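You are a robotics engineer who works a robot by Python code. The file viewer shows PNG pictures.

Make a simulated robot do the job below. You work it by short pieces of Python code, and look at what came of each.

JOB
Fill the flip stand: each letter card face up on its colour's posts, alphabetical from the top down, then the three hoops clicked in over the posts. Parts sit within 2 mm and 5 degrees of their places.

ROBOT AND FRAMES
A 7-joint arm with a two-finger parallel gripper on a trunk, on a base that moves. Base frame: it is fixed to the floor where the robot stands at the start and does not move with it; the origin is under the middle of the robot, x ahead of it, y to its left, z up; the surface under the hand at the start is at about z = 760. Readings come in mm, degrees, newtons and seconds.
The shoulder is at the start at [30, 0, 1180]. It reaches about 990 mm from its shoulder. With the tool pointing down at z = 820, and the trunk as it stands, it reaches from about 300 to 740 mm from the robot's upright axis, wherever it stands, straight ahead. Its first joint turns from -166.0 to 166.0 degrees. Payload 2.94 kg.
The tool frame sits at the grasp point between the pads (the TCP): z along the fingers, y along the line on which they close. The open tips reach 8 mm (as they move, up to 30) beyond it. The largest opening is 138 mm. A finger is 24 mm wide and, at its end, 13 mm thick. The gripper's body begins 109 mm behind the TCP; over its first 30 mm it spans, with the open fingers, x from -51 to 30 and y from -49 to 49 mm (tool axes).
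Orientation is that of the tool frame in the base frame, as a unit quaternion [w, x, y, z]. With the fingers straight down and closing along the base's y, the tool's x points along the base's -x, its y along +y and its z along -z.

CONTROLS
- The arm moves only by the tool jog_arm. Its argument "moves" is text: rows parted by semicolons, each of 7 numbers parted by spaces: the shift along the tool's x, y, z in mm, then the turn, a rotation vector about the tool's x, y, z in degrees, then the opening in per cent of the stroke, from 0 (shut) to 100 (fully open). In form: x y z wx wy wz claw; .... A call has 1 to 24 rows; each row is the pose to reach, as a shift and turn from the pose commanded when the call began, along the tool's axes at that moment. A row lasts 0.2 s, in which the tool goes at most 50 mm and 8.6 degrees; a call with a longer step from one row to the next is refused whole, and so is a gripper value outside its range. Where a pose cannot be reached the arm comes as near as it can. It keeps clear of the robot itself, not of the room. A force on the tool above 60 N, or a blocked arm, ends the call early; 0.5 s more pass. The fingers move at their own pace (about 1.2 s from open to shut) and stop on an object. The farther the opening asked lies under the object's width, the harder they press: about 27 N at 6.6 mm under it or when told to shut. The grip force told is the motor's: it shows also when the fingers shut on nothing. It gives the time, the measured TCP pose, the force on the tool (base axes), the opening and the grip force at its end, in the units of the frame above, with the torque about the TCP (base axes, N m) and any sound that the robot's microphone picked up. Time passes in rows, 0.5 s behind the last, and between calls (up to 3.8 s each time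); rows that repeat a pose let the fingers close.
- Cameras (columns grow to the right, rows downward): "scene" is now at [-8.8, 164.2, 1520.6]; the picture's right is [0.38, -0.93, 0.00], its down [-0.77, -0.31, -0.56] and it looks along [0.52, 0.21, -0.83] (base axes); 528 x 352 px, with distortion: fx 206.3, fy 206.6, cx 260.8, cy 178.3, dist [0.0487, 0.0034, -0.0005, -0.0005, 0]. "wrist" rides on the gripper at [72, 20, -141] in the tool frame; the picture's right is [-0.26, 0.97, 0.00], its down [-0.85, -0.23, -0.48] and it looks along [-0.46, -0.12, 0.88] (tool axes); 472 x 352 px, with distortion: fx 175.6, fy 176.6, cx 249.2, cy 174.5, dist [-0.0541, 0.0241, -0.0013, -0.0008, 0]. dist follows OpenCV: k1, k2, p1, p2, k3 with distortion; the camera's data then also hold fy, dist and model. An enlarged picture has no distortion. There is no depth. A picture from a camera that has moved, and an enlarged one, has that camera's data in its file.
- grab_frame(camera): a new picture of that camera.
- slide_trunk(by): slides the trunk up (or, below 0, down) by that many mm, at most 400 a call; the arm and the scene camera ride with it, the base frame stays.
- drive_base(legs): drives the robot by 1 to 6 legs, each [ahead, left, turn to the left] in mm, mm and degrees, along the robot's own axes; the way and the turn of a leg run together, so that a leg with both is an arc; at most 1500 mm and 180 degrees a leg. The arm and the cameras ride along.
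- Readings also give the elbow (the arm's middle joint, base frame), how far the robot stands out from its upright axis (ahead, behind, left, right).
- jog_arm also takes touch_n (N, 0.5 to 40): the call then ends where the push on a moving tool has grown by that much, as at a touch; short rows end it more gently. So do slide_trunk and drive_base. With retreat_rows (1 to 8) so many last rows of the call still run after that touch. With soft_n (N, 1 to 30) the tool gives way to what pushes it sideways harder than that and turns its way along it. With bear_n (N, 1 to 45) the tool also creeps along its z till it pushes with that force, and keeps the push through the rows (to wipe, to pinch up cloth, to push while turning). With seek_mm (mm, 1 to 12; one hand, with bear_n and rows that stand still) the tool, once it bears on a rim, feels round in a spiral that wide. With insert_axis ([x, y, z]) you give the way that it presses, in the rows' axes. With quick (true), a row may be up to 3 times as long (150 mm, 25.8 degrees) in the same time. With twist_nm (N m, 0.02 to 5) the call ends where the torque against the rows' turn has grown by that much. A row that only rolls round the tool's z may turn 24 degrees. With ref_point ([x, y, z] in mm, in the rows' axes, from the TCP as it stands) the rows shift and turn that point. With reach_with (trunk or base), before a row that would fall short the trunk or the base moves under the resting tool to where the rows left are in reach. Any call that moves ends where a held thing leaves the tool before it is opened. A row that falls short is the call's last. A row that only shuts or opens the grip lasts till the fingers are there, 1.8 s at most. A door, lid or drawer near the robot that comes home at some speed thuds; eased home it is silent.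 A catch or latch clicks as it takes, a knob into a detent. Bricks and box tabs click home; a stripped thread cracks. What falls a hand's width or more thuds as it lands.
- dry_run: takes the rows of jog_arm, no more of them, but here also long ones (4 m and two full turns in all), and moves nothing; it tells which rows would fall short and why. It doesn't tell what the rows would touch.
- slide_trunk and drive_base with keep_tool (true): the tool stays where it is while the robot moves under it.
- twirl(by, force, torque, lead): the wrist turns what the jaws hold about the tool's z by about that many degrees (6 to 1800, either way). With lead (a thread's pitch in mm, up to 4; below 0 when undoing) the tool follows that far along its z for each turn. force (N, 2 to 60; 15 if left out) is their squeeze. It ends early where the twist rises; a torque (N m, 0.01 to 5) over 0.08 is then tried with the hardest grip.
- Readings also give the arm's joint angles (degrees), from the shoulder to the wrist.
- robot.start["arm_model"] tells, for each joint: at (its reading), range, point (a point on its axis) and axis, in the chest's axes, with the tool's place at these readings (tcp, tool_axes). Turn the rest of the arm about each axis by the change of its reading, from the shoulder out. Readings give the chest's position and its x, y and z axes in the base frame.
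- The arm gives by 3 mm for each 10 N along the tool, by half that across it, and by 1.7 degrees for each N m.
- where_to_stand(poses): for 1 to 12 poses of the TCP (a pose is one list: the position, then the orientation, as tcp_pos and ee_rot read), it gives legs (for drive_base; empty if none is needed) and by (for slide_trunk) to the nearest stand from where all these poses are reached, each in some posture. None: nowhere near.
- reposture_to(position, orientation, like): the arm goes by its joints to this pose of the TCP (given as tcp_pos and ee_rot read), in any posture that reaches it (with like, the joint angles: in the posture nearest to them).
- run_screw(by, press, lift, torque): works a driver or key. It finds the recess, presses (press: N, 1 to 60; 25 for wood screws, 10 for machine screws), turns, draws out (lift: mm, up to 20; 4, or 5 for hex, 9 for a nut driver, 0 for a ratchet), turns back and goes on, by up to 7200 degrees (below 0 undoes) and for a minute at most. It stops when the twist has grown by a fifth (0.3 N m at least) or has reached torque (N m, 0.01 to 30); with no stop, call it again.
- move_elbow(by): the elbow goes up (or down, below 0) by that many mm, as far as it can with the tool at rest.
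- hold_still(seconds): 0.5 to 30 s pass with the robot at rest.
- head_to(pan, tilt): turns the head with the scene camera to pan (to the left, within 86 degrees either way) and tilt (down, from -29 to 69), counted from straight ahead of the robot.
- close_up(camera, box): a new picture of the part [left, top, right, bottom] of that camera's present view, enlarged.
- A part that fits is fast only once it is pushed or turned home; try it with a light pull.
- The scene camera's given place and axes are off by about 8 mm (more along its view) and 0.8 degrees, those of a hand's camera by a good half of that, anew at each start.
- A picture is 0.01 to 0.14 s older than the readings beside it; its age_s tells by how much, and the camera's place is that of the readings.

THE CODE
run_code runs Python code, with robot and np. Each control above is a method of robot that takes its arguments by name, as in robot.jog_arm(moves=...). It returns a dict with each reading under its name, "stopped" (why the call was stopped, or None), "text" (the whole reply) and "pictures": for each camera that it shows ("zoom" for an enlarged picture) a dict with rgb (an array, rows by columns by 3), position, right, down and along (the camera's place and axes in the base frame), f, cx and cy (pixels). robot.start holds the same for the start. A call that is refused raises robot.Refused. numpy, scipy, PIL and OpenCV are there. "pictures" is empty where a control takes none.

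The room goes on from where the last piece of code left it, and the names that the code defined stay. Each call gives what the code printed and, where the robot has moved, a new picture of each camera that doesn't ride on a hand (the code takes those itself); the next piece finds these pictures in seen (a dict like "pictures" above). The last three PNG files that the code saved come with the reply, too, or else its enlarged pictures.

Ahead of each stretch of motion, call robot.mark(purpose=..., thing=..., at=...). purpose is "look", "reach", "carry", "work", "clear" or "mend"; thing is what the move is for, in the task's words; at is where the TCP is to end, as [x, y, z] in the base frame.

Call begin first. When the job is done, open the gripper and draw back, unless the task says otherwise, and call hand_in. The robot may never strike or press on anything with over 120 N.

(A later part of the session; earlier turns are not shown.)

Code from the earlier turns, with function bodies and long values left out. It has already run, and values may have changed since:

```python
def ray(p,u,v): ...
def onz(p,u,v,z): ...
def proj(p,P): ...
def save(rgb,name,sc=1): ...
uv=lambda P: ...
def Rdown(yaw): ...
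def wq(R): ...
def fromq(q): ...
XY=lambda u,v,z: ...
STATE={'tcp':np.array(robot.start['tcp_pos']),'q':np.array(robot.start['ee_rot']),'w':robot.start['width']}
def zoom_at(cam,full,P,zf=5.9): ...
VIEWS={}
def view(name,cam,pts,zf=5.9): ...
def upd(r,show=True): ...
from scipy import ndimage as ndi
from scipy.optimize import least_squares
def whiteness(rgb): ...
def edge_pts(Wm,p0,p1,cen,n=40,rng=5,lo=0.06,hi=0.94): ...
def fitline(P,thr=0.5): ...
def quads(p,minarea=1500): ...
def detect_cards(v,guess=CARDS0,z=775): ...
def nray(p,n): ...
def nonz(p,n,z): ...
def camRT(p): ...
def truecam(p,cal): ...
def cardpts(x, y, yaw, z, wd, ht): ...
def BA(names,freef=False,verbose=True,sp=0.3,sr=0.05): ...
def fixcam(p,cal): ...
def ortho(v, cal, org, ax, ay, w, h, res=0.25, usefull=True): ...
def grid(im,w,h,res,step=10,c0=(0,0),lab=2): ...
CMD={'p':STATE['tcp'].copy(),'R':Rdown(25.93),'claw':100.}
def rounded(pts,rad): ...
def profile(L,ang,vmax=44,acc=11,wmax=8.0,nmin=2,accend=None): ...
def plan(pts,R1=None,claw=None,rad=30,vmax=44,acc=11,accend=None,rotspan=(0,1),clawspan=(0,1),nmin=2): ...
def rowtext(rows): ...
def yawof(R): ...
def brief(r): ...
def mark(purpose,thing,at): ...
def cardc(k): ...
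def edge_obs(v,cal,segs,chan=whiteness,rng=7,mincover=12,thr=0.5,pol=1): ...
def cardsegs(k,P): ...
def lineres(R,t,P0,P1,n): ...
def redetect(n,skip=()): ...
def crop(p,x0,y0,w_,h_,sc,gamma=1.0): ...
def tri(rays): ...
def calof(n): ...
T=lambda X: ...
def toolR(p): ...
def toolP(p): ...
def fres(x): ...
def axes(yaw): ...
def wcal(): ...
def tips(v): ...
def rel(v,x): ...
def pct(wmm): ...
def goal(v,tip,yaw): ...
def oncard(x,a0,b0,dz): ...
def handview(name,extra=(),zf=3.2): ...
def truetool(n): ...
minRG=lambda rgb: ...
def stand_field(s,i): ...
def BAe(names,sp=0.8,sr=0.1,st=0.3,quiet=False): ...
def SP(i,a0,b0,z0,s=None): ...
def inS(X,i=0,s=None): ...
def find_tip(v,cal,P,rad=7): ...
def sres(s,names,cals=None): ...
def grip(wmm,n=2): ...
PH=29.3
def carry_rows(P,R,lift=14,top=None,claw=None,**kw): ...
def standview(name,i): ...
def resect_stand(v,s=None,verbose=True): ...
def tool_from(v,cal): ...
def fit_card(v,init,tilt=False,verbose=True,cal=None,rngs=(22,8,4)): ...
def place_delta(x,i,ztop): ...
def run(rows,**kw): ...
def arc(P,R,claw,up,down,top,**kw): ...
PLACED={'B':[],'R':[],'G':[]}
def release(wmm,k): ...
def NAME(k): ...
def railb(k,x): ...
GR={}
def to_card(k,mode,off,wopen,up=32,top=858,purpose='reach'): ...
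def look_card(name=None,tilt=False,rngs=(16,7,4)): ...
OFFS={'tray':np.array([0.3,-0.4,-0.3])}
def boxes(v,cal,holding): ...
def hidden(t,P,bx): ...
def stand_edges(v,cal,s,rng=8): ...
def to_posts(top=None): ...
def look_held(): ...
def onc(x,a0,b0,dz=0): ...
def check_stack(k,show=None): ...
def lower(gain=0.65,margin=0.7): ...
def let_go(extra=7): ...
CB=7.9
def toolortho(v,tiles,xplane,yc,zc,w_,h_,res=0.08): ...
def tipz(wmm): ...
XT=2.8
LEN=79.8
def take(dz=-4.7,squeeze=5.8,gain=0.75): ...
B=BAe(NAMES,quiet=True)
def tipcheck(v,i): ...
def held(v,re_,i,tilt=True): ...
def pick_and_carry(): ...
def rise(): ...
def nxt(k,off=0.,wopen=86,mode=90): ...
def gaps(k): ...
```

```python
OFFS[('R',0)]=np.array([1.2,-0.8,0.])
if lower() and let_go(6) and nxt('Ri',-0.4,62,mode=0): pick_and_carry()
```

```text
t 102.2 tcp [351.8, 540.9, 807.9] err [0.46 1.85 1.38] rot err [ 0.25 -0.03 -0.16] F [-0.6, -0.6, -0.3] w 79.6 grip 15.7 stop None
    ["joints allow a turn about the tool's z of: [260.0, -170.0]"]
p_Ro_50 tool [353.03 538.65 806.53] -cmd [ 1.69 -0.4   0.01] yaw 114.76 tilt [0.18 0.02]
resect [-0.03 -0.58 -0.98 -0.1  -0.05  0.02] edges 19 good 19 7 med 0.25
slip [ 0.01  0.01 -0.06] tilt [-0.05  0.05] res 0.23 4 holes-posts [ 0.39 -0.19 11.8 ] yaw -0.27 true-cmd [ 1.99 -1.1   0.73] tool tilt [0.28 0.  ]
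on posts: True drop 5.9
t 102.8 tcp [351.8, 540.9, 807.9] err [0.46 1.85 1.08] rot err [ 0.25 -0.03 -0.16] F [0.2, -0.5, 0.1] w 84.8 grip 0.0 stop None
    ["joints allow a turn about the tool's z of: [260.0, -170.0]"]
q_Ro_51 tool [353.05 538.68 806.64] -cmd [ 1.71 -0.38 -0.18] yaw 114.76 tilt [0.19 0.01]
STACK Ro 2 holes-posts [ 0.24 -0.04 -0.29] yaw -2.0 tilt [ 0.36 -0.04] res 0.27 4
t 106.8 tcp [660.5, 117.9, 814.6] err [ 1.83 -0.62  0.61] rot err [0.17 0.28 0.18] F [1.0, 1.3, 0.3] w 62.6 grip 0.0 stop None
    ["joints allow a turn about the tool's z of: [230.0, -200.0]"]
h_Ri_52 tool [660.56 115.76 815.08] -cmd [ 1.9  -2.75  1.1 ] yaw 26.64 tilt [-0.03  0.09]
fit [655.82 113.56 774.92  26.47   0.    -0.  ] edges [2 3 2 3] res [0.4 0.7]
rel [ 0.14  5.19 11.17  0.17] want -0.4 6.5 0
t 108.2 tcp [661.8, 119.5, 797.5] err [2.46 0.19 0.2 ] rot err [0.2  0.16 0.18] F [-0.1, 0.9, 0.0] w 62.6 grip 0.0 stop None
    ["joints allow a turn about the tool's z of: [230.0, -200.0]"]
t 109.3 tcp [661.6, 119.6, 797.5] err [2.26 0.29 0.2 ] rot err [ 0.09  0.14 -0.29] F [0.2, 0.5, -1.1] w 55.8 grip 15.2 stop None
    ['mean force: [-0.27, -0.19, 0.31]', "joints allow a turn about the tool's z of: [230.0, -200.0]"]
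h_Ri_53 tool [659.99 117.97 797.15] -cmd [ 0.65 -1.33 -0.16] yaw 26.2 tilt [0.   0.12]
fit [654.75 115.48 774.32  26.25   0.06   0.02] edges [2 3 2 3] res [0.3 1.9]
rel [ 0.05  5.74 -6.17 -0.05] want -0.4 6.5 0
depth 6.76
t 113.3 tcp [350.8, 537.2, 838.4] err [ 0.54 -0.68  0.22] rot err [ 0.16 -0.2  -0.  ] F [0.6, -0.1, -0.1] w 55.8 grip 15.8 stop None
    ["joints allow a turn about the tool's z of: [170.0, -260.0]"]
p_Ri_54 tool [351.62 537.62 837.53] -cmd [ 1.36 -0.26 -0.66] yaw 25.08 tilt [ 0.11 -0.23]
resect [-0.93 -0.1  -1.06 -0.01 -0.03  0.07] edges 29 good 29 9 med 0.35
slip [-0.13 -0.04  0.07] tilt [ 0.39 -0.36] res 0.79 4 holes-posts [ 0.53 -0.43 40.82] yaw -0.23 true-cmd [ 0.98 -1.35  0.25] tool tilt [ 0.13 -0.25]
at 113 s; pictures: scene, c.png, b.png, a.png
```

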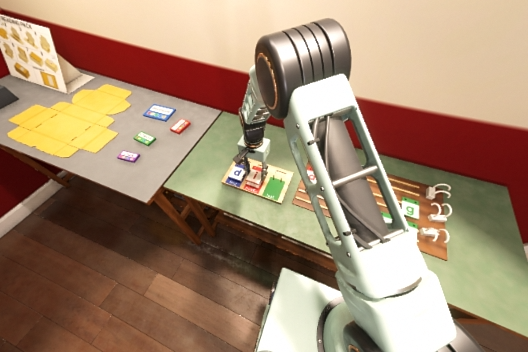

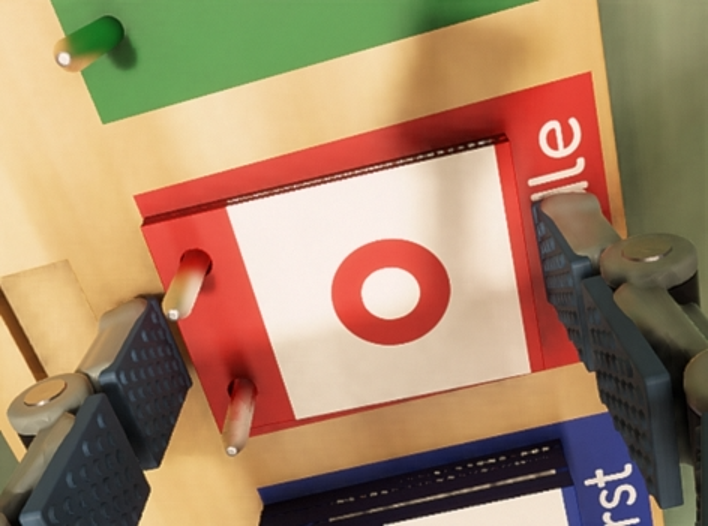

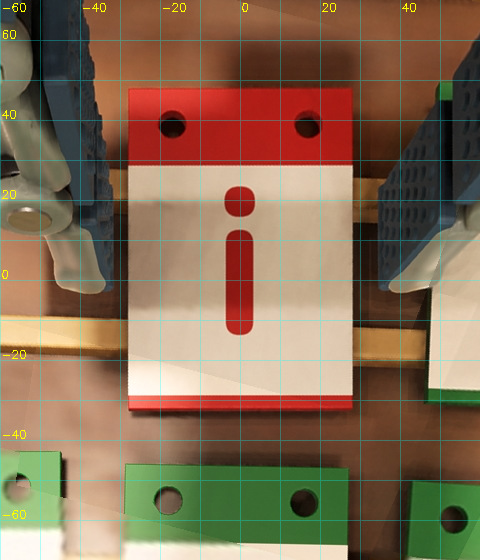

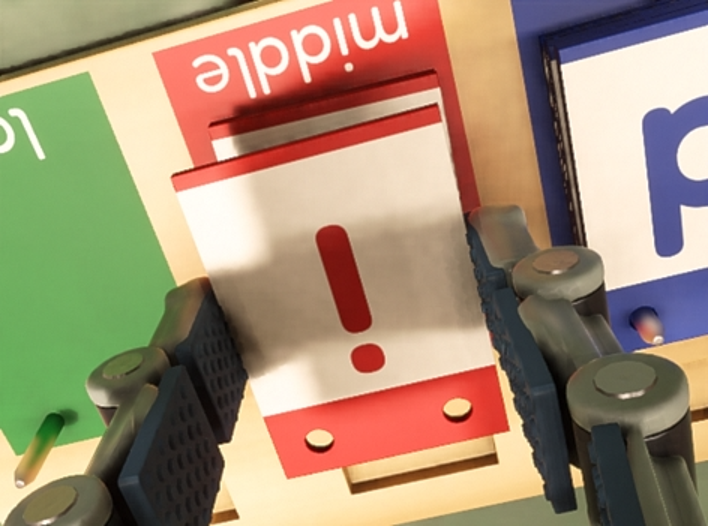

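```python
OFFS[('R',90)]=np.array([1.9,-1.05,0.3])
if lower() and let_go(6) and nxt('Re',0,86): pick_and_carry()
```

```text
t 115.0 tcp [350.7, 538.8, 815.6] err [0.34 0.49 1.75] rot err [ 0.16 -0.2  -0.  ] F [-0.2, 0.3, -0.7] w 55.8 grip 15.5 stop None
    ["joints allow a turn about the tool's z of: [170.0, -260.0]"]
p_Ri_55 tool [351.55 537.77 813.59] -cmd [ 1.18 -0.54 -0.26] yaw 25.1 tilt [ 0.12 -0.2 ]
resect [ 0.1  -0.07 -0.92 -0.05 -0.06  0.07] edges 25 good 25 9 med 0.28
fit [345.84 535.22 791.95  24.88   0.13  -0.28] edges [4 5 4 5] res [0.5 5.4]
slip [-0.12 -0.02  0.27] tilt [ 0.13 -0.28] res 1.37 4 holes-posts [-0.5  -0.13 16.92] yaw -0.23 true-cmd [ 0.82 -0.69  0.58] tool tilt [ 0.11 -0.26]
on posts: True drop 8.1
t 115.6 tcp [350.8, 538.8, 815.4] err [0.44 0.49 1.25] rot err [-0.16  0.2  -0.  ] F [0.0, 0.2, 0.2] w 61.7 grip 0.1 stop None
    ["joints allow a turn about the tool's z of: [170.0, -260.0]"]
q_Ri_56 tool [351.15 538.56 814.95] -cmd [0.79 0.25 0.8 ] yaw 25.05 tilt [-0.22  0.  ]
STACK Ri 3 holes-posts [-0.37  0.09 -0.1 ] yaw -1.89 tilt [-0.03 -0.02] res 0.29 4
t 119.3 tcp [661.4, 361.9, 811.8] err [2.07 1.57 1.21] rot err [-0.03  0.16  0.18] F [0.0, 0.2, -0.3] w 86.1 grip 0.1 stop None
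    ["joints allow a turn about the tool's z of: [280.0, -120.0]"]
h_Re_57 tool [662.22 360.03 810.58] -cmd [ 2.89 -0.3  -0.01] yaw 112.88 tilt [-0.02  0.02]
fit [654.44 357.41 774.25  22.67   0.     0.  ] edges [2 3 3 3] res [0.2 0.8]
rel [ 0.6   8.17  7.32 90.21] want 0 7.9 90
t 120.6 tcp [660.8, 360.8, 796.2] err [1.84 0.14 1.24] rot err [-0.1   0.06  0.02] F [0.0, 0.0, -0.7] w 86.1 grip 0.0 stop None
    ["joints allow a turn about the tool's z of: [280.0, -120.0]"]
t 121.7 tcp [661.0, 360.9, 794.8] err [ 2.04  0.24 -0.16] rot err [-0.1   0.06  0.02] F [-0.6, -0.4, -0.8] w 79.4 grip 15.3 stop None
    ['mean force: [0.27, 0.12, 0.13]', "joints allow a turn about the tool's z of: [280.0, -120.0]"]
h_Re_58 tool [660.83 359.2  794.55] -cmd [ 1.87 -1.45 -0.41] yaw 112.73 tilt [-0.04  0.02]
fit [653.23 356.52 773.51  22.68  -0.31   0.04] edges [2 3 2 3] res [0.2 0.7]
rel [ 0.47  8.03 -7.95 90.05] want 0 7.9 90
depth 5.75
t 124.9 tcp [352.7, 538.5, 835.4] err [ 0.89 -0.21 -0.7 ] rot err [ 0.18  0.29 -0.12] F [0.6, 1.3, -0.3] w 79.4 grip 15.6 stop None
    ["joints allow a turn about the tool's z of: [260.0, -170.0]"]
p_Re_59 tool [352.94 537.74 835.96] -cmd [ 1.13 -0.98 -0.14] yaw 114.99 tilt [0.19 0.05]
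resect [-0.43 -0.73  0.5  -0.01  0.04 -0.04] edges 16 good 16 6 med 0.38
slip [ 0.06 -0.17  0.18] tilt [-0.24  0.35] res 0.34 4 holes-posts [ 0.21 -0.47 39.03] yaw -0.14 true-cmd [ 1.5  -1.3  -0.92] tool tilt [0.19 0.07]
at 125 s; pictures: scene, c.png, b.png, a.png
```

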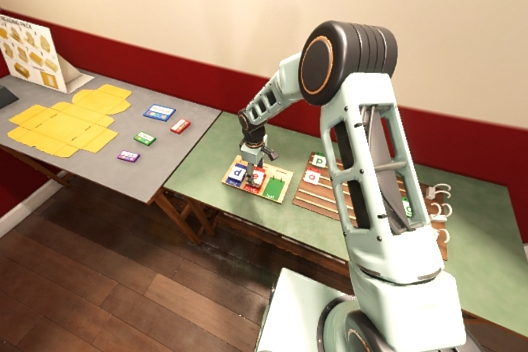

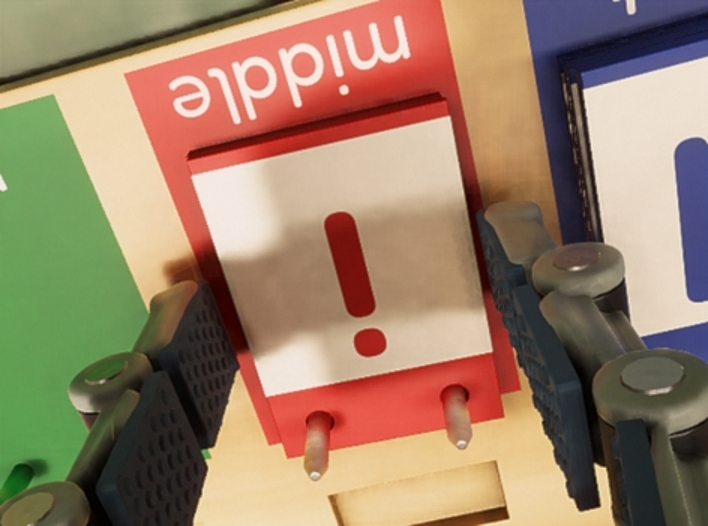

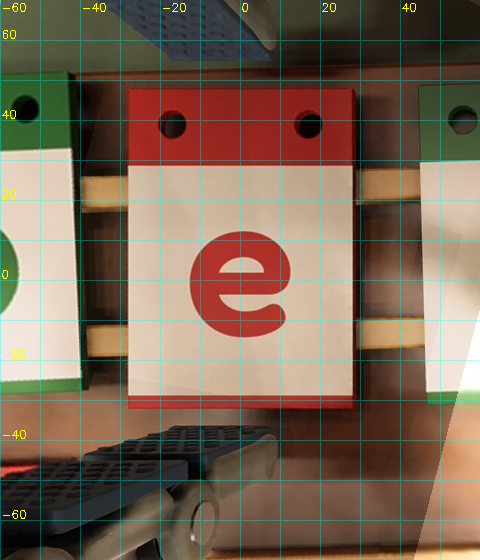

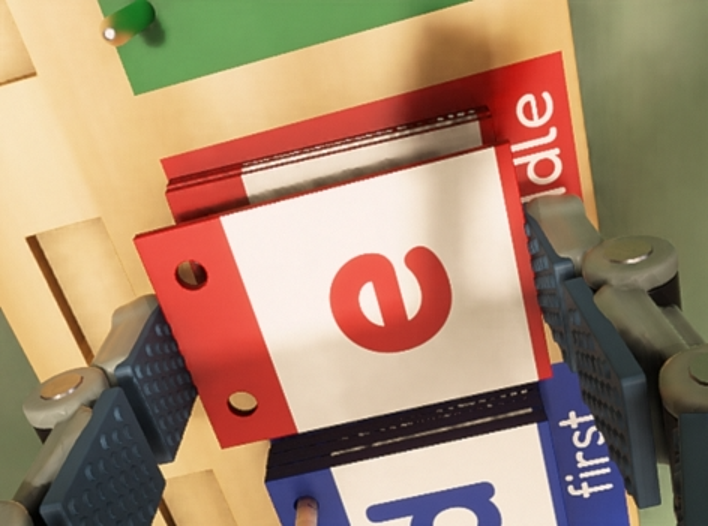

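```python
OFFS[('R',90)]=np.array([1.8,-1.1,0.0])
if lower() and let_go(6) and nxt('Ra',-0.5,85.5): pick_and_carry()
```

```text
t 126.5 tcp [352.7, 539.3, 814.4] err [ 0.67  0.33 -0.82] rot err [-0.12 -0.19  0.04] F [-1.0, 1.0, 0.8] w 79.4 grip 15.5 stop None
    ["joints allow a turn about the tool's z of: [260.0, -170.0]"]
p_Re_60 tool [355.44 538.31 814.34] -cmd [ 3.41 -0.66 -0.88] yaw 115.17 tilt [-0.09 -0.2 ]
resect [ 1.22 -0.35 -0.68 -0.06 -0.    0.07] edges 20 good 20 7 med 0.32
slip [-0.03  0.01 -0.06] tilt [-0.04 -0.2 ] res 0.32 4 holes-posts [ 0.56  0.57 18.8 ] yaw -0.09 true-cmd [ 2.3  -1.35 -0.36] tool tilt [-0.03 -0.16]
on posts: True drop 7.0
t 127.3 tcp [354.8, 539.1, 815.8] err [2.77 0.13 0.28] rot err [-0.12 -0.19  0.04] F [-0.4, 0.1, 0.1] w 84.6 grip 0.1 stop None
    ["joints allow a turn about the tool's z of: [260.0, -170.0]"]
q_Re_61 tool [354.05 537.78 815.42] -cmd [ 2.02 -1.18 -0.1 ] yaw 115.15 tilt [-0.02 -0.24]
STACK Re 4 holes-posts [0.38 0.1  0.06] yaw -0.1 tilt [-0.45  0.06] res 0.35 4
t 129.9 tcp [543.9, 390.8, 812.5] err [ 1.29 -0.8   1.82] rot err [ 0.06  0.1  -0.01] F [-0.5, 0.5, -1.1] w 84.6 grip 0.1 stop None
    ["joints allow a turn about the tool's z of: [290.0, -140.0]"]
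h_Ra_62 tool [545.04 390.43 811.53] -cmd [ 2.43 -1.16  0.85] yaw 114.79 tilt [-0.03 -0.12]
fit [538.7  388.24 774.3   24.8    0.    -0.  ] edges [2 3 3 3] res [0.3 0.7]
rel [ 0.71  6.72  8.23 89.98] want 0 7.4 90
t 131.2 tcp [543.5, 391.6, 794.4] err [ 0.61 -0.68  0.25] rot err [-0.   -0.   -0.11] F [0.9, 0.2, -0.2] w 84.6 grip 0.1 stop None
    ["joints allow a turn about the tool's z of: [290.0, -140.0]"]
t 132.3 tcp [543.5, 391.6, 794.6] err [ 0.61 -0.68  0.45] rot err [-0.   -0.   -0.11] F [1.5, -0.4, -0.4] w 79.9 grip 16.0 stop None
    ['mean force: [-0.23, 0.04, 0.18]', "joints allow a turn about the tool's z of: [290.0, -140.0]"]
h_Ra_63 tool [545.3  390.16 793.64] -cmd [ 2.41 -2.12 -0.51] yaw 114.73 tilt [-0.03 -0.12]
fit [537.83 387.24 773.37  24.79  -0.23  -0.05] edges [2 3 2 3] res [0.3 0.6]
rel [ 0.52  8.05 -8.73 89.93] want 0 7.4 90
depth 6.53
t 134.9 tcp [353.4, 538.8, 837.4] err [1.45 0.07 1.78] rot err [0.18 0.29 0.16] F [0.4, 0.3, -0.3] w 79.9 grip 16.3 stop None
    ["joints allow a turn about the tool's z of: [260.0, -170.0]"]
p_Ra_64 tool [354.43 538.63 837.36] -cmd [ 2.47 -0.1   1.74] yaw 115.08 tilt [0.32 0.22]
resect [ 0.77 -1.36  0.22  0.03  0.01 -0.03] edges 16 good 16 6 med 0.39
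slip [ 0.08 -0.13  0.15] tilt [-0.29  0.46] res 0.36 4 holes-posts [ 0.27 -0.07 41.04] yaw 0.03 true-cmd [ 1.89 -1.39  0.85] tool tilt [0.28 0.21]
at 135 s; pictures: scene, c.png, b.png, a.png
```

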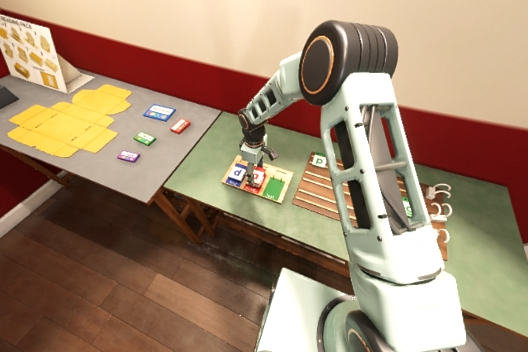

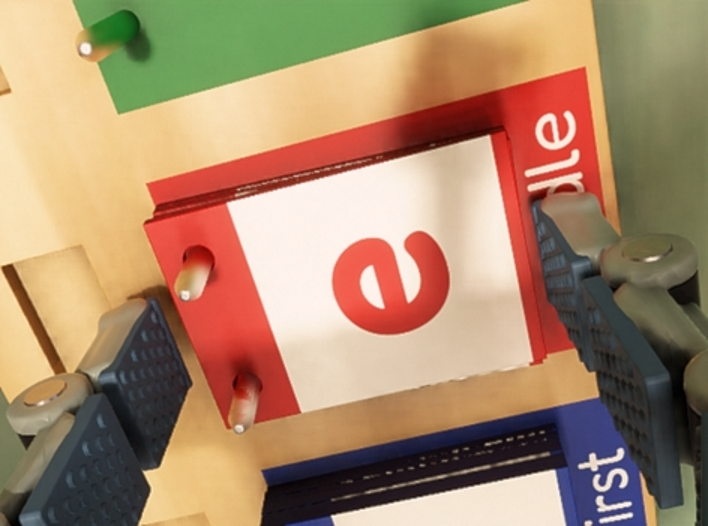

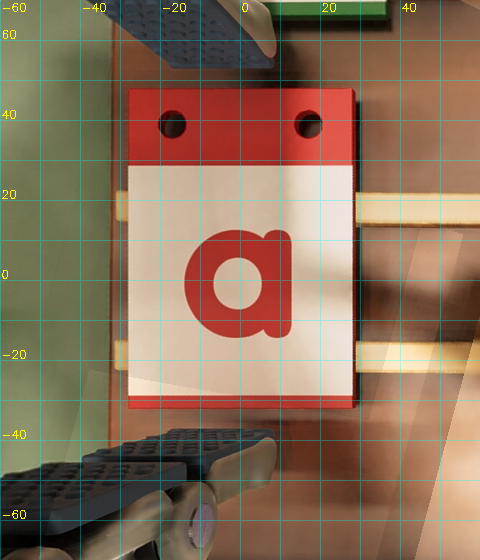

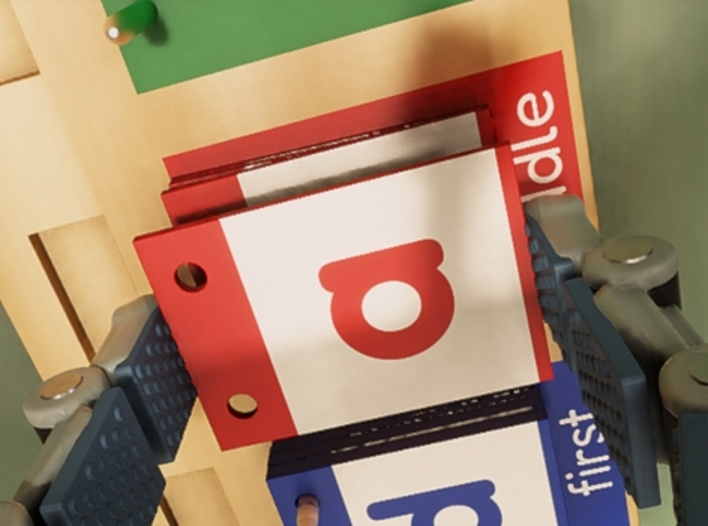

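```python
print(lower() and let_go(6))
a,b=axes(B['stand'][3]); ims=[]
for pre,i in (('q_Bm',-1),('q_Ri',0),('q_Ri',1),('q_Bd',0),('q_Ra',1),('q_Ra',0)):
    vv=VIEWS[[n for n in VIEWS if n.startswith(pre)][-1]]
    ims.append(grid(ortho(vv,vv['cal'],SP(i,0,45,0),a,b,64,52,0.12,usefull=False),64,52,0.12,2,(0,45),4))
save(np.vstack([np.hstack(ims[:3]),np.hstack(ims[3:])]),'a.png')
vv=VIEWS['s3']; save(grid(ortho(vv,calof('s3'),SP(0,0,-12,0),a,b,290,180,0.2,usefull=False),290,180,0.2,5,(0,-12),4),'b.png')
```

```text
t 136.3 tcp [353.0, 537.0, 817.6] err [ 1.08 -1.9   1.29] rot err [0.12 0.19 0.16] F [0.6, 0.1, 0.2] w 79.9 grip 16.1 stop None
    ["joints allow a turn about the tool's z of: [260.0, -170.0]"]
p_Ra_65 tool [353.96 537.13 817.2 ] -cmd [ 2.04 -1.77  0.9 ] yaw 115.2 tilt [0.29 0.14]
resect [ 0.58  0.2  -0.43  0.03 -0.01  0.06] edges 20 good 20 7 med 0.31
slip [ 0.01 -0.01 -0.02] tilt [-0.25  0.19] res 0.25 4 holes-posts [ 0.49 -0.57 22.22] yaw 0.05 true-cmd [ 1.52 -1.96  1.34] tool tilt [0.26 0.16]
on posts: True drop 7.5
t 136.9 tcp [352.9, 540.6, 817.0] err [0.98 1.7  0.39] rot err [-0.16 -0.04  0.16] F [-0.9, 0.1, -0.1] w 84.7 grip 0.1 stop None
    ["joints allow a turn about the tool's z of: [260.0, -170.0]"]
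q_Ra_66 tool [355.29 538.76 816.96] -cmd [ 3.37 -0.15  0.36] yaw 115.24 tilt [-0.23 -0.22]
STACK Ra 5 holes-posts [-0.18  0.26 -0.09] yaw 0.61 tilt [ 0.18 -0.09] res 0.27 4
True
at 137 s; pictures: scene, c.png, a.png, b.png
```

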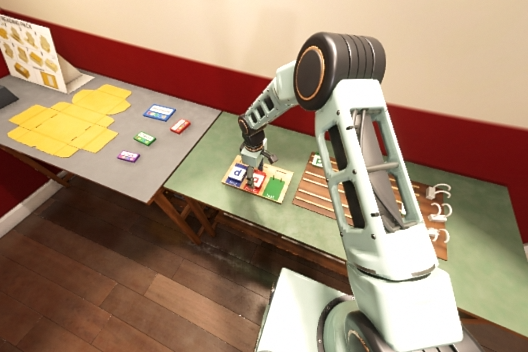

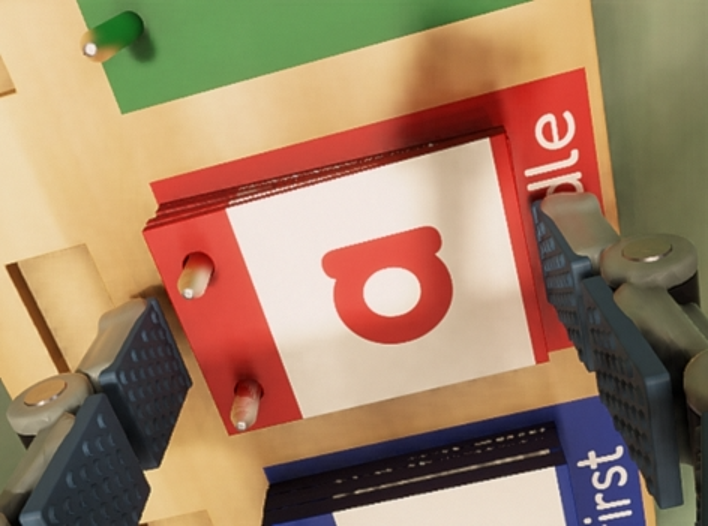

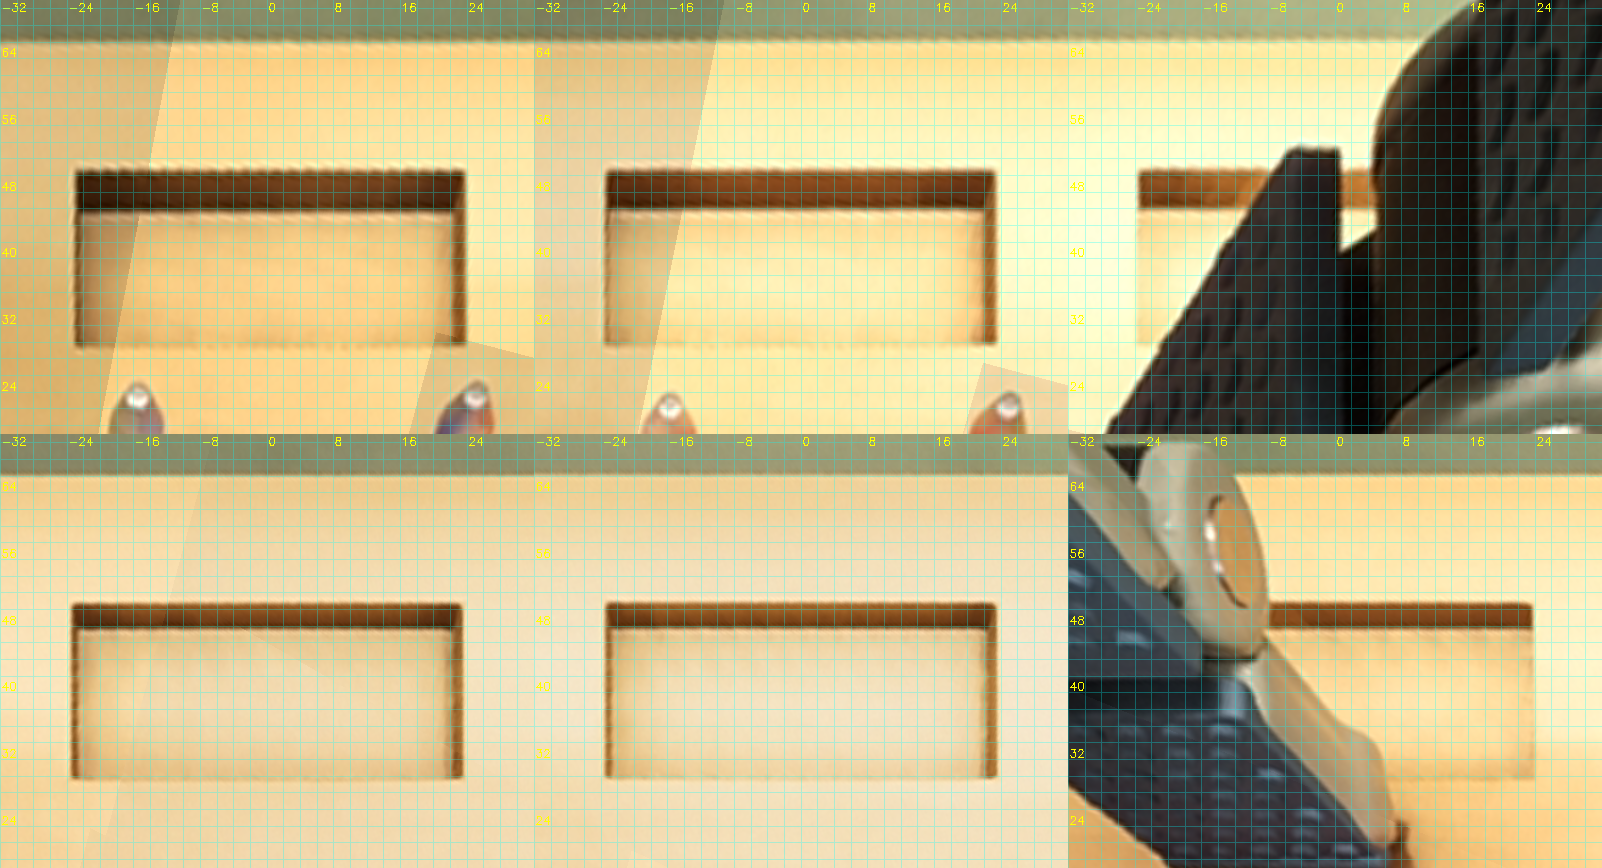

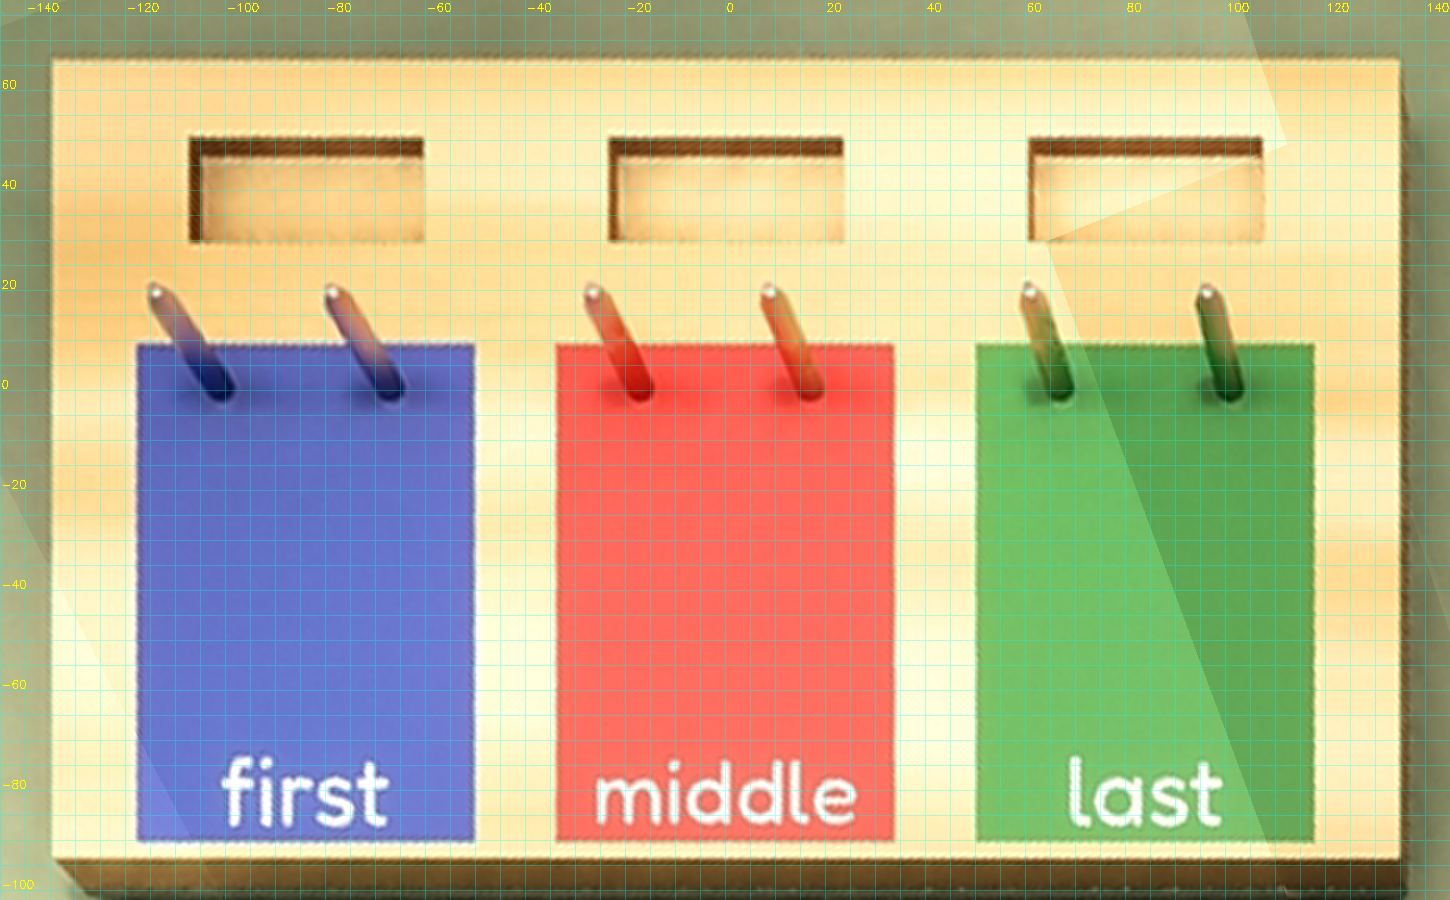

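```python
RB0,RB1,RA=29.7,50.6,23.35; RC=(RB0+RB1)/2
chanR=lambda rgb: rgb[...,0].astype(float)
def extra_segs(s):
    P=[SP(0,x_,y_,0,s) for x_,y_ in [(-135,66.2),(135,66.2),(135,-93.6),(-135,-93.6)]]; c=SP(0,0,0,0,s)
    out=[(('o',i),P[i],P[(i+1)%4],c) for i in (0,1,3)]
    for i in (-1,0,1):
        if i not in HOOPED: out.append((('r',i),SP(i,-RA+1,RB1,0,s),SP(i,RA-1,RB1,0,s),SP(i,0,60,0,s)))
    return out
HOOPED=[]
def visible(segs,t,bx,maxlen=110):
    out=[]
    for sid,P0,P1,Pc in segs:
        ts=np.linspace(0,1,81); P=P0+(P1-P0)*ts[:,None]; lab,n=ndi.label(~hidden(t,P,bx))
        for j in range(1,n+1):
            Q=P[lab==j]; L=np.linalg.norm(Q[-1]-Q[0])
            if L>12:
                m=int(np.ceil(L/maxlen))
                for q in range(m): out.append((sid,Q[0]+(Q[-1]-Q[0])*q/m,Q[0]+(Q[-1]-Q[0])*(q+1)/m,Pc))
    return out
def resect_stand(v,s=None,verbose=True):
    s=B['stand'] if s is None else s
    base=wcal() if v['cam']=='wrist' else B['cal']['scene']; d=np.zeros(6)
    fs=sum([cardsegs(i,stand_field(s,i)) for i in (-1,0,1)],[]); xs=extra_segs(s); D={q[0]:q for q in fs+xs}
    for rng in (12,6,4):
        cal=base+d; R,t=truecam(v['full'],cal); bx=boxes(v,cal,v.get('holding'))+v.get('xboxes',[])
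        S=edge_obs(v,cal,visible(fs,t,bx),chan=minRG,pol=-1,rng=rng)+edge_obs(v,cal,visible(xs,t,bx,70),chan=chanR,pol=1,rng=rng)
        P0=np.array([D[e[0]][1] for e in S]); P1=np.array([D[e[0]][2] for e in S]); n0=np.array([e[1] for e in S]); n1=np.array([e[2] for e in S])
        sg=np.array([.0006 if isinstance(e[0][0],str) else .0004 for e in S])
        def res(d):
            R,t=truecam(v['full'],base+d)
            return np.r_[lineres(R,t,P0,P1,n0)/sg,lineres(R,t,P0,P1,n1)/sg,d/[2,2,2,.1,.1,.15]]
        d=least_squares(res,d,loss='soft_l1',f_scale=1.).x; so=least_squares(res,d,loss='cauchy',f_scale=1.5); d=so.x
    f=abs(so.fun[:-6]); good=(f[:len(S)]<4)&(f[len(S):]<4); v['sedges']=[e for e,g in zip(S,good) if g and not isinstance(e[0][0],str)]; v['d']=d
    sd=np.sqrt(np.diag(np.linalg.inv(so.jac.T@so.jac)))
    if verbose: print('resect',d.round(2),'sd',sd[:3].round(2),'edges',len(S),'good',good.sum(),len({e[0] for e,g in zip(S,good) if g}),'med',np.median(f).round(2))
    return base+d
for pre in ('q_Ra','p_Ra'):
    vv=VIEWS[[n for n in VIEWS if n.startswith(pre)][-1]]; print(vv['d'].round(2)); resect_stand(vv)
OFFS[('G',90)]=np.array([1.8,-1.2,0.0])
if nxt('Gx',0,86): pick_and_carry()
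```

```text
[ 1.2  -0.91 -0.91 -0.1  -0.02  0.1 ]
resect [ 1.27 -1.27 -0.98 -0.2  -0.01  0.05] sd [0.17 0.12 0.04] edges 39 good 37 13 med 0.8
[ 0.58  0.2  -0.43  0.03 -0.01  0.06]
resect [ 0.63  0.12 -0.44  0.01  0.    0.02] sd [0.18 0.13 0.04] edges 36 good 34 12 med 0.51
t 140.6 tcp [576.7, 76.8, 810.5] err [ 1.65 -1.47 -0.09] rot err [-0.07  0.32  0.  ] F [-0.9, 0.4, 0.0] w 85.9 grip 0.1 stop None
    ["joints allow a turn about the tool's z of: [340.0, -120.0]"]
h_Gx_67 tool [577.42  74.2  811.34] -cmd [ 2.37 -4.07  0.75] yaw 115.23 tilt [-0.    0.18]
fit [570.46  72.54 774.95  25.22   0.    -0.  ] edges [3 3 3 3] res [0.3 0.7]
rel [ 1.43  6.92  7.39 90.01] want 0 7.9 90
t 141.8 tcp [576.1, 79.6, 797.1] err [0.91 0.05 2.21] rot err [-0.07  0.32  0.  ] F [0.7, -0.3, -0.6] w 85.9 grip 0.1 stop None
    ["joints allow a turn about the tool's z of: [340.0, -120.0]"]
t 143.2 tcp [576.1, 79.6, 797.1] err [0.91 0.05 2.21] rot err [-0.04  0.16  0.  ] F [-0.1, 0.7, 3.0] w 79.7 grip 16.3 stop None
    ['mean force: [-0.23, -0.02, 0.9]', "joints allow a turn about the tool's z of: [340.0, -120.0]"]
h_Gx_68 tool [575.98  78.17 795.98] -cmd [ 0.8  -1.38  1.09] yaw 115.46 tilt [0.04 0.12]
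fit [569.    74.03 774.01  25.43  -0.32   0.07] edges [2 3 2 3] res [0.3 0.8]
rel [-0.78  8.04 -7.03 90.03] want 0 7.9 90
depth 4.82
t 146.8 tcp [388.1, 463.5, 837.5] err [ 1.09 -0.49  0.17] rot err [ 0.19 -0.12  0.05] F [0.8, 0.5, 0.3] w 79.7 grip 16.2 stop None
    ["joints allow a turn about the tool's z of: [270.0, -170.0]"]
p_Gx_69 tool [389.23 461.51 838.27] -cmd [ 2.22 -2.48  0.95] yaw 115.32 tilt [ 0.17 -0.19]
resect [-0.73  0.45  0.4  -0.12  0.08  0.08] sd [0.16 0.15 0.07] edges 51 good 51 12 med 0.47
slip [ 0.03 -0.13  0.11] tilt [-0.06  0.28] res 0.35 4 holes-posts [ 0.57  0.6  41.3 ] yaw 0.15 true-cmd [ 2.55 -1.54  0.98] tool tilt [ 0.26 -0.06]
at 147 s; pictures: scene, b.png, a.png
```

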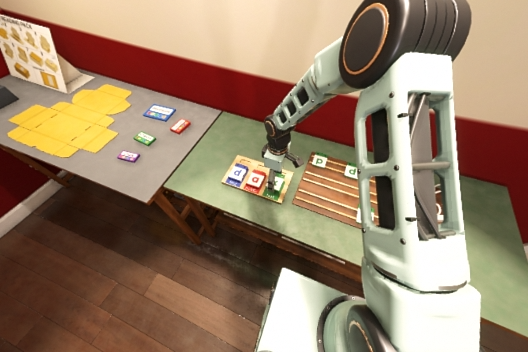

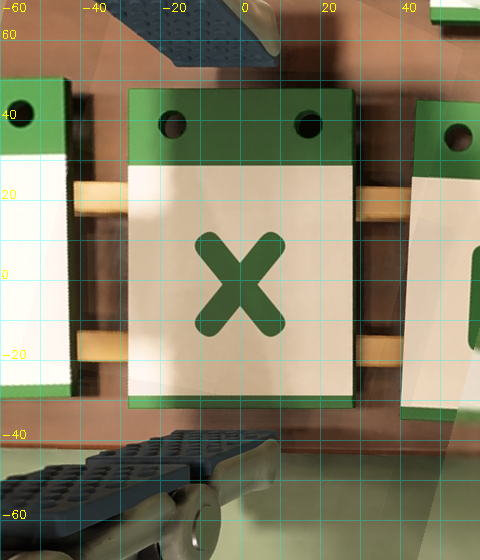

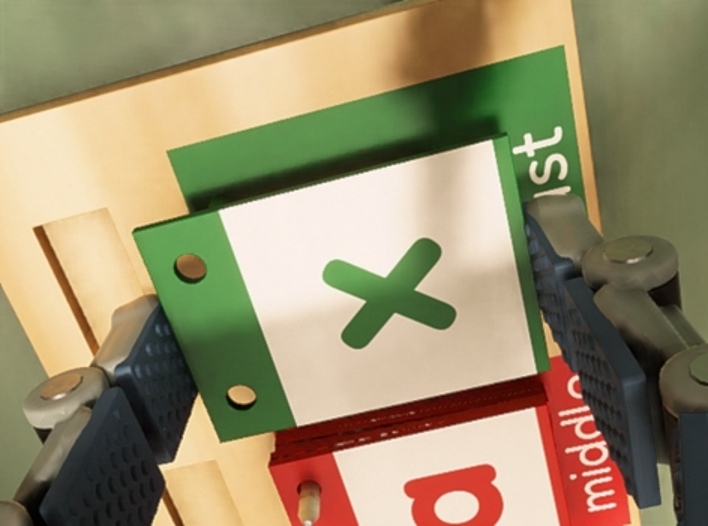

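```python
OFFS[('G',90)]=np.array([2.2,-1.4,0.3]); OFFS['tray']=np.array([2.1,-1.5,0.1])
if lower() and let_go(6) and nxt('Gt',0,86): pick_and_carry()
```

```text
t 149.0 tcp [387.7, 464.0, 804.7] err [ 1.2  -0.16  0.25] rot err [-0.1   0.06  0.05] F [0.6, -0.8, 0.0] w 79.7 grip 15.5 stop None
    ["joints allow a turn about the tool's z of: [270.0, -170.0]"]
p_Gx_70 tool [388.84 463.3  805.66] -cmd [ 2.33 -0.86  1.21] yaw 115.12 tilt [-0.01 -0.1 ]
resect [ 0.04 -0.83  0.15 -0.01  0.21  0.03] sd [0.15 0.13 0.08] edges 43 good 43 12 med 0.45
slip [ 0.02  0.02 -0.02] tilt [-0.23 -0.21] res 0.26 4 holes-posts [ 0.1  -0.61  7.99] yaw 0.04 true-cmd [ 1.81 -1.6   0.69] tool tilt [-0.04  0.1 ]
on posts: True drop 5.1
t 149.5 tcp [387.6, 464.0, 804.6] err [ 1.1  -0.16 -0.15] rot err [-0.1   0.06  0.05] F [0.0, 0.2, -0.1] w 84.7 grip 0.1 stop None
    ["joints allow a turn about the tool's z of: [270.0, -170.0]"]
q_Gx_71 tool [388.72 463.28 805.55] -cmd [ 2.22 -0.88  0.8 ] yaw 115.13 tilt [-0.03 -0.09]
STACK Gx 1 holes-posts [ 0.25 -0.29 -0.11] yaw -0.34 tilt [-0.08  0.04] res 0.32 4
t 152.6 tcp [547.5, 144.8, 811.4] err [1.2  0.78 0.91] rot err [ 0.04 -0.16 -0.19] F [0.1, 0.9, 0.4] w 86.0 grip 0.0 stop None
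    ["joints allow a turn about the tool's z of: [330.0, -130.0]"]
h_Gt_72 tool [548.4  143.03 810.85] -cmd [ 2.1  -0.99  0.36] yaw 116.37 tilt [0.04 0.  ]
fit [541.3  139.21 774.83  26.5   -0.    -0.  ] edges [2 3 2 3] res [0.3 0.8]
rel [-0.26  8.07  7.02 89.88] want 0 7.9 90
t 153.9 tcp [545.2, 144.5, 796.2] err [-1.07  0.7   1.04] rot err [-0.16 -0.04 -0.35] F [-0.1, 0.1, 0.5] w 86.0 grip 0.2 stop None
    ["joints allow a turn about the tool's z of: [330.0, -130.0]"]
t 155.0 tcp [545.2, 144.5, 796.4] err [-1.07  0.7   1.24] rot err [-0.16 -0.04 -0.35] F [0.0, 0.2, 0.0] w 79.6 grip 16.1 stop None
    ['mean force: [-0.04, 0.12, 0.13]', "joints allow a turn about the tool's z of: [330.0, -130.0]"]
h_Gt_73 tool [547.54 142.86 795.53] -cmd [ 1.27 -0.94  0.36] yaw 116.18 tilt [-0.01 -0.24]
fit [540.62 138.89 774.47  26.25   0.04   0.01] edges [2 3 2 3] res [0.3 0.8]
rel [-0.45  8.07 -7.94 89.93] want 0 7.9 90
depth 5.74
t 158.3 tcp [386.9, 462.3, 836.1] err [ 0.11 -1.6  -0.01] rot err [ 0.13 -0.22 -0.  ] F [-0.5, -0.1, -0.3] w 79.6 grip 15.8 stop None
    ["joints allow a turn about the tool's z of: [270.0, -170.0]"]
p_Gt_74 tool [388.4  461.86 837.03] -cmd [ 1.62 -2.04  0.92] yaw 115.15 tilt [ 0.21 -0.21]
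resect [ 0.21 -0.63  0.54 -0.11  0.08  0.04] sd [0.18 0.19 0.08] edges 47 good 47 11 med 0.37
slip [ 0.07 -0.14  0.15] tilt [0.08 0.57] res 0.43 4 holes-posts [ 0.23 -1.11 40.45] yaw 0.1 true-cmd [ 1.18 -2.14  0.3 ] tool tilt [ 0.31 -0.1 ]
at 158 s; pictures: scene, c.png, b.png, a.png
```

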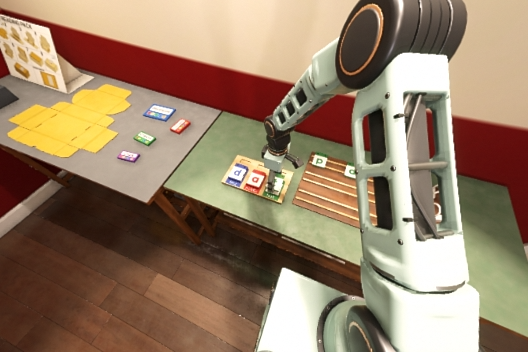

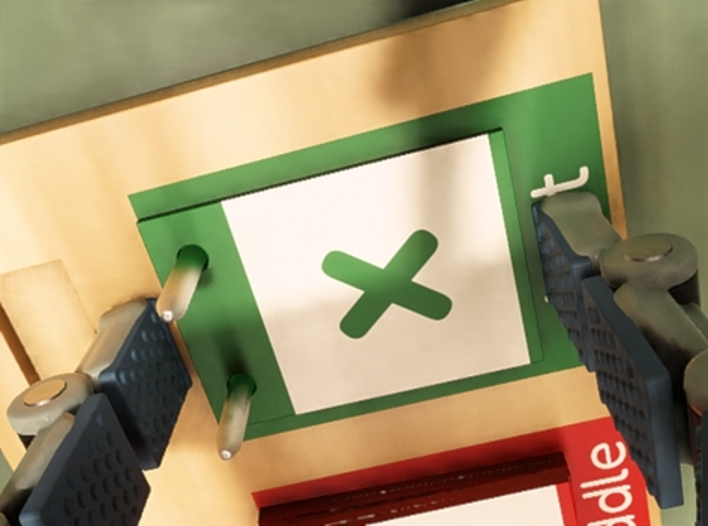

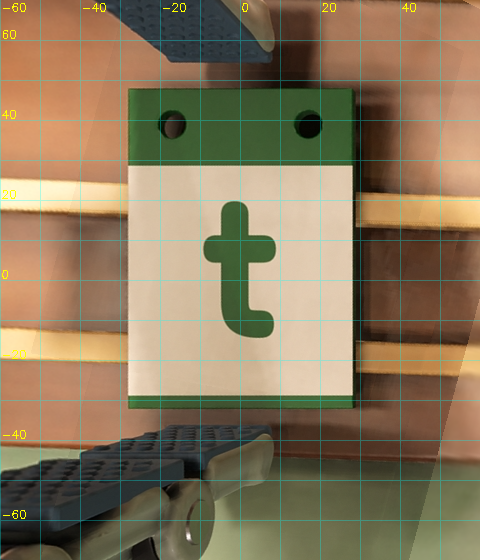

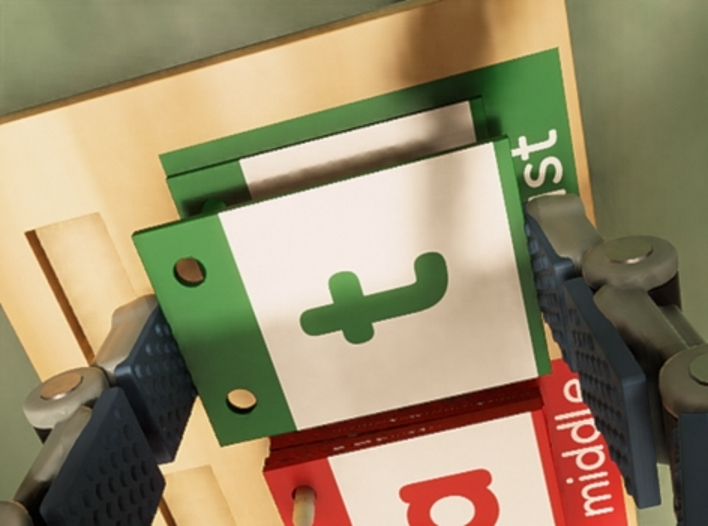

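```python
OFFS[('G',90)]=np.array([1.85,-1.7,0.5]); OFFS['tray']=np.array([2.1,-1.2,0.1])
if lower() and let_go(6) and nxt('Gp',0,86): pick_and_carry()
```

```text
t 160.2 tcp [389.4, 463.5, 808.6] err [ 2.02 -0.84  0.51] rot err [ 0.1  -0.06  0.15] F [0.1, -0.4, -0.5] w 79.6 grip 15.8 stop None
    ["joints allow a turn about the tool's z of: [270.0, -170.0]"]
p_Gt_75 tool [390.39 462.54 808.6 ] -cmd [ 3.01 -1.8   0.52] yaw 115.1 tilt [ 0.12 -0.23]
resect [ 0.27 -0.18  0.2  -0.06  0.2   0.05] sd [0.16 0.13 0.08] edges 44 good 44 12 med 0.44
slip [ 0.    0.02 -0.05] tilt [0.04 0.15] res 0.35 4 holes-posts [ 0.29  0.55 12.38] yaw 0.09 true-cmd [ 2.16 -1.86  0.33] tool tilt [ 0.15 -0.02]
on posts: True drop 6.5
t 160.8 tcp [389.5, 463.6, 808.7] err [ 2.12 -0.74  0.31] rot err [ 0.13 -0.22  0.15] F [-1.2, -0.4, 0.4] w 84.7 grip 0.0 stop None
    ["joints allow a turn about the tool's z of: [270.0, -170.0]"]
q_Gt_76 tool [390.43 462.56 808.61] -cmd [ 3.06 -1.78  0.23] yaw 115.09 tilt [ 0.13 -0.24]
STACK Gt 2 holes-posts [ 0.11 -0.05 -0.08] yaw 0.35 tilt [-0.08  0.09] res 0.36 4
t 163.7 tcp [635.7, 425.9, 811.5] err [0.52 0.32 1.01] rot err [-0.06 -0.1   0.2 ] F [0.6, -0.2, -1.2] w 85.7 grip 0.0 stop None
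    ["joints allow a turn about the tool's z of: [270.0, -120.0]"]
h_Gp_77 tool [637.45 424.08 811.65] -cmd [ 2.27 -1.5   1.16] yaw 115.33 tilt [-0.   -0.21]
fit [631.15 420.99 774.53  25.14   0.    -0.  ] edges [2 3 3 3] res [0.3 0.7]
rel [-0.08  7.11  8.12 90.19] want 0 7.9 90
t 165.1 tcp [637.7, 426.2, 795.3] err [1.88 0.43 1.24] rot err [-0.06 -0.1   0.2 ] F [-0.2, -0.5, -0.3] w 85.7 grip 0.1 stop None
    ["joints allow a turn about the tool's z of: [270.0, -120.0]"]
t 166.2 tcp [637.7, 426.2, 795.4] err [1.88 0.43 1.34] rot err [-0.03 -0.26  0.2 ] F [0.5, 0.0, -0.3] w 79.4 grip 15.4 stop None
    ['mean force: [0.08, 0.04, -0.1]', "joints allow a turn about the tool's z of: [270.0, -120.0]"]
h_Gp_78 tool [637.45 424.93 793.51] -cmd [ 1.63 -0.85 -0.55] yaw 115.25 tilt [ 0.05 -0.25]
fit [629.9  422.27 773.44  25.11  -0.26   0.06] edges [2 3 2 3] res [0.2 0.8]
rel [ 0.83  8.09 -8.93 90.14] want 0 7.9 90
depth 6.73
t 169.0 tcp [388.8, 463.3, 836.5] err [1.11 0.25 1.58] rot err [-0.03 -0.26  0.05] F [1.4, 0.5, -0.5] w 79.4 grip 15.8 stop None
    ["joints allow a turn about the tool's z of: [270.0, -170.0]"]
p_Gp_79 tool [390.67 462.62 835.6 ] -cmd [ 2.98 -0.43  0.67] yaw 115.21 tilt [-0.04 -0.23]
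resect [ 0.89 -0.38 -0.85 -0.18  0.09  0.  ] sd [0.19 0.2  0.09] edges 47 good 47 11 med 0.43
slip [ 0.08 -0.12  0.16] tilt [-0.38  0.27] res 0.36 4 holes-posts [-0.55  0.47 41.14] yaw -0.02 true-cmd [ 1.9  -0.94  1.49] tool tilt [ 0.12 -0.12]
at 169 s; pictures: scene, c.png, b.png, a.png
```

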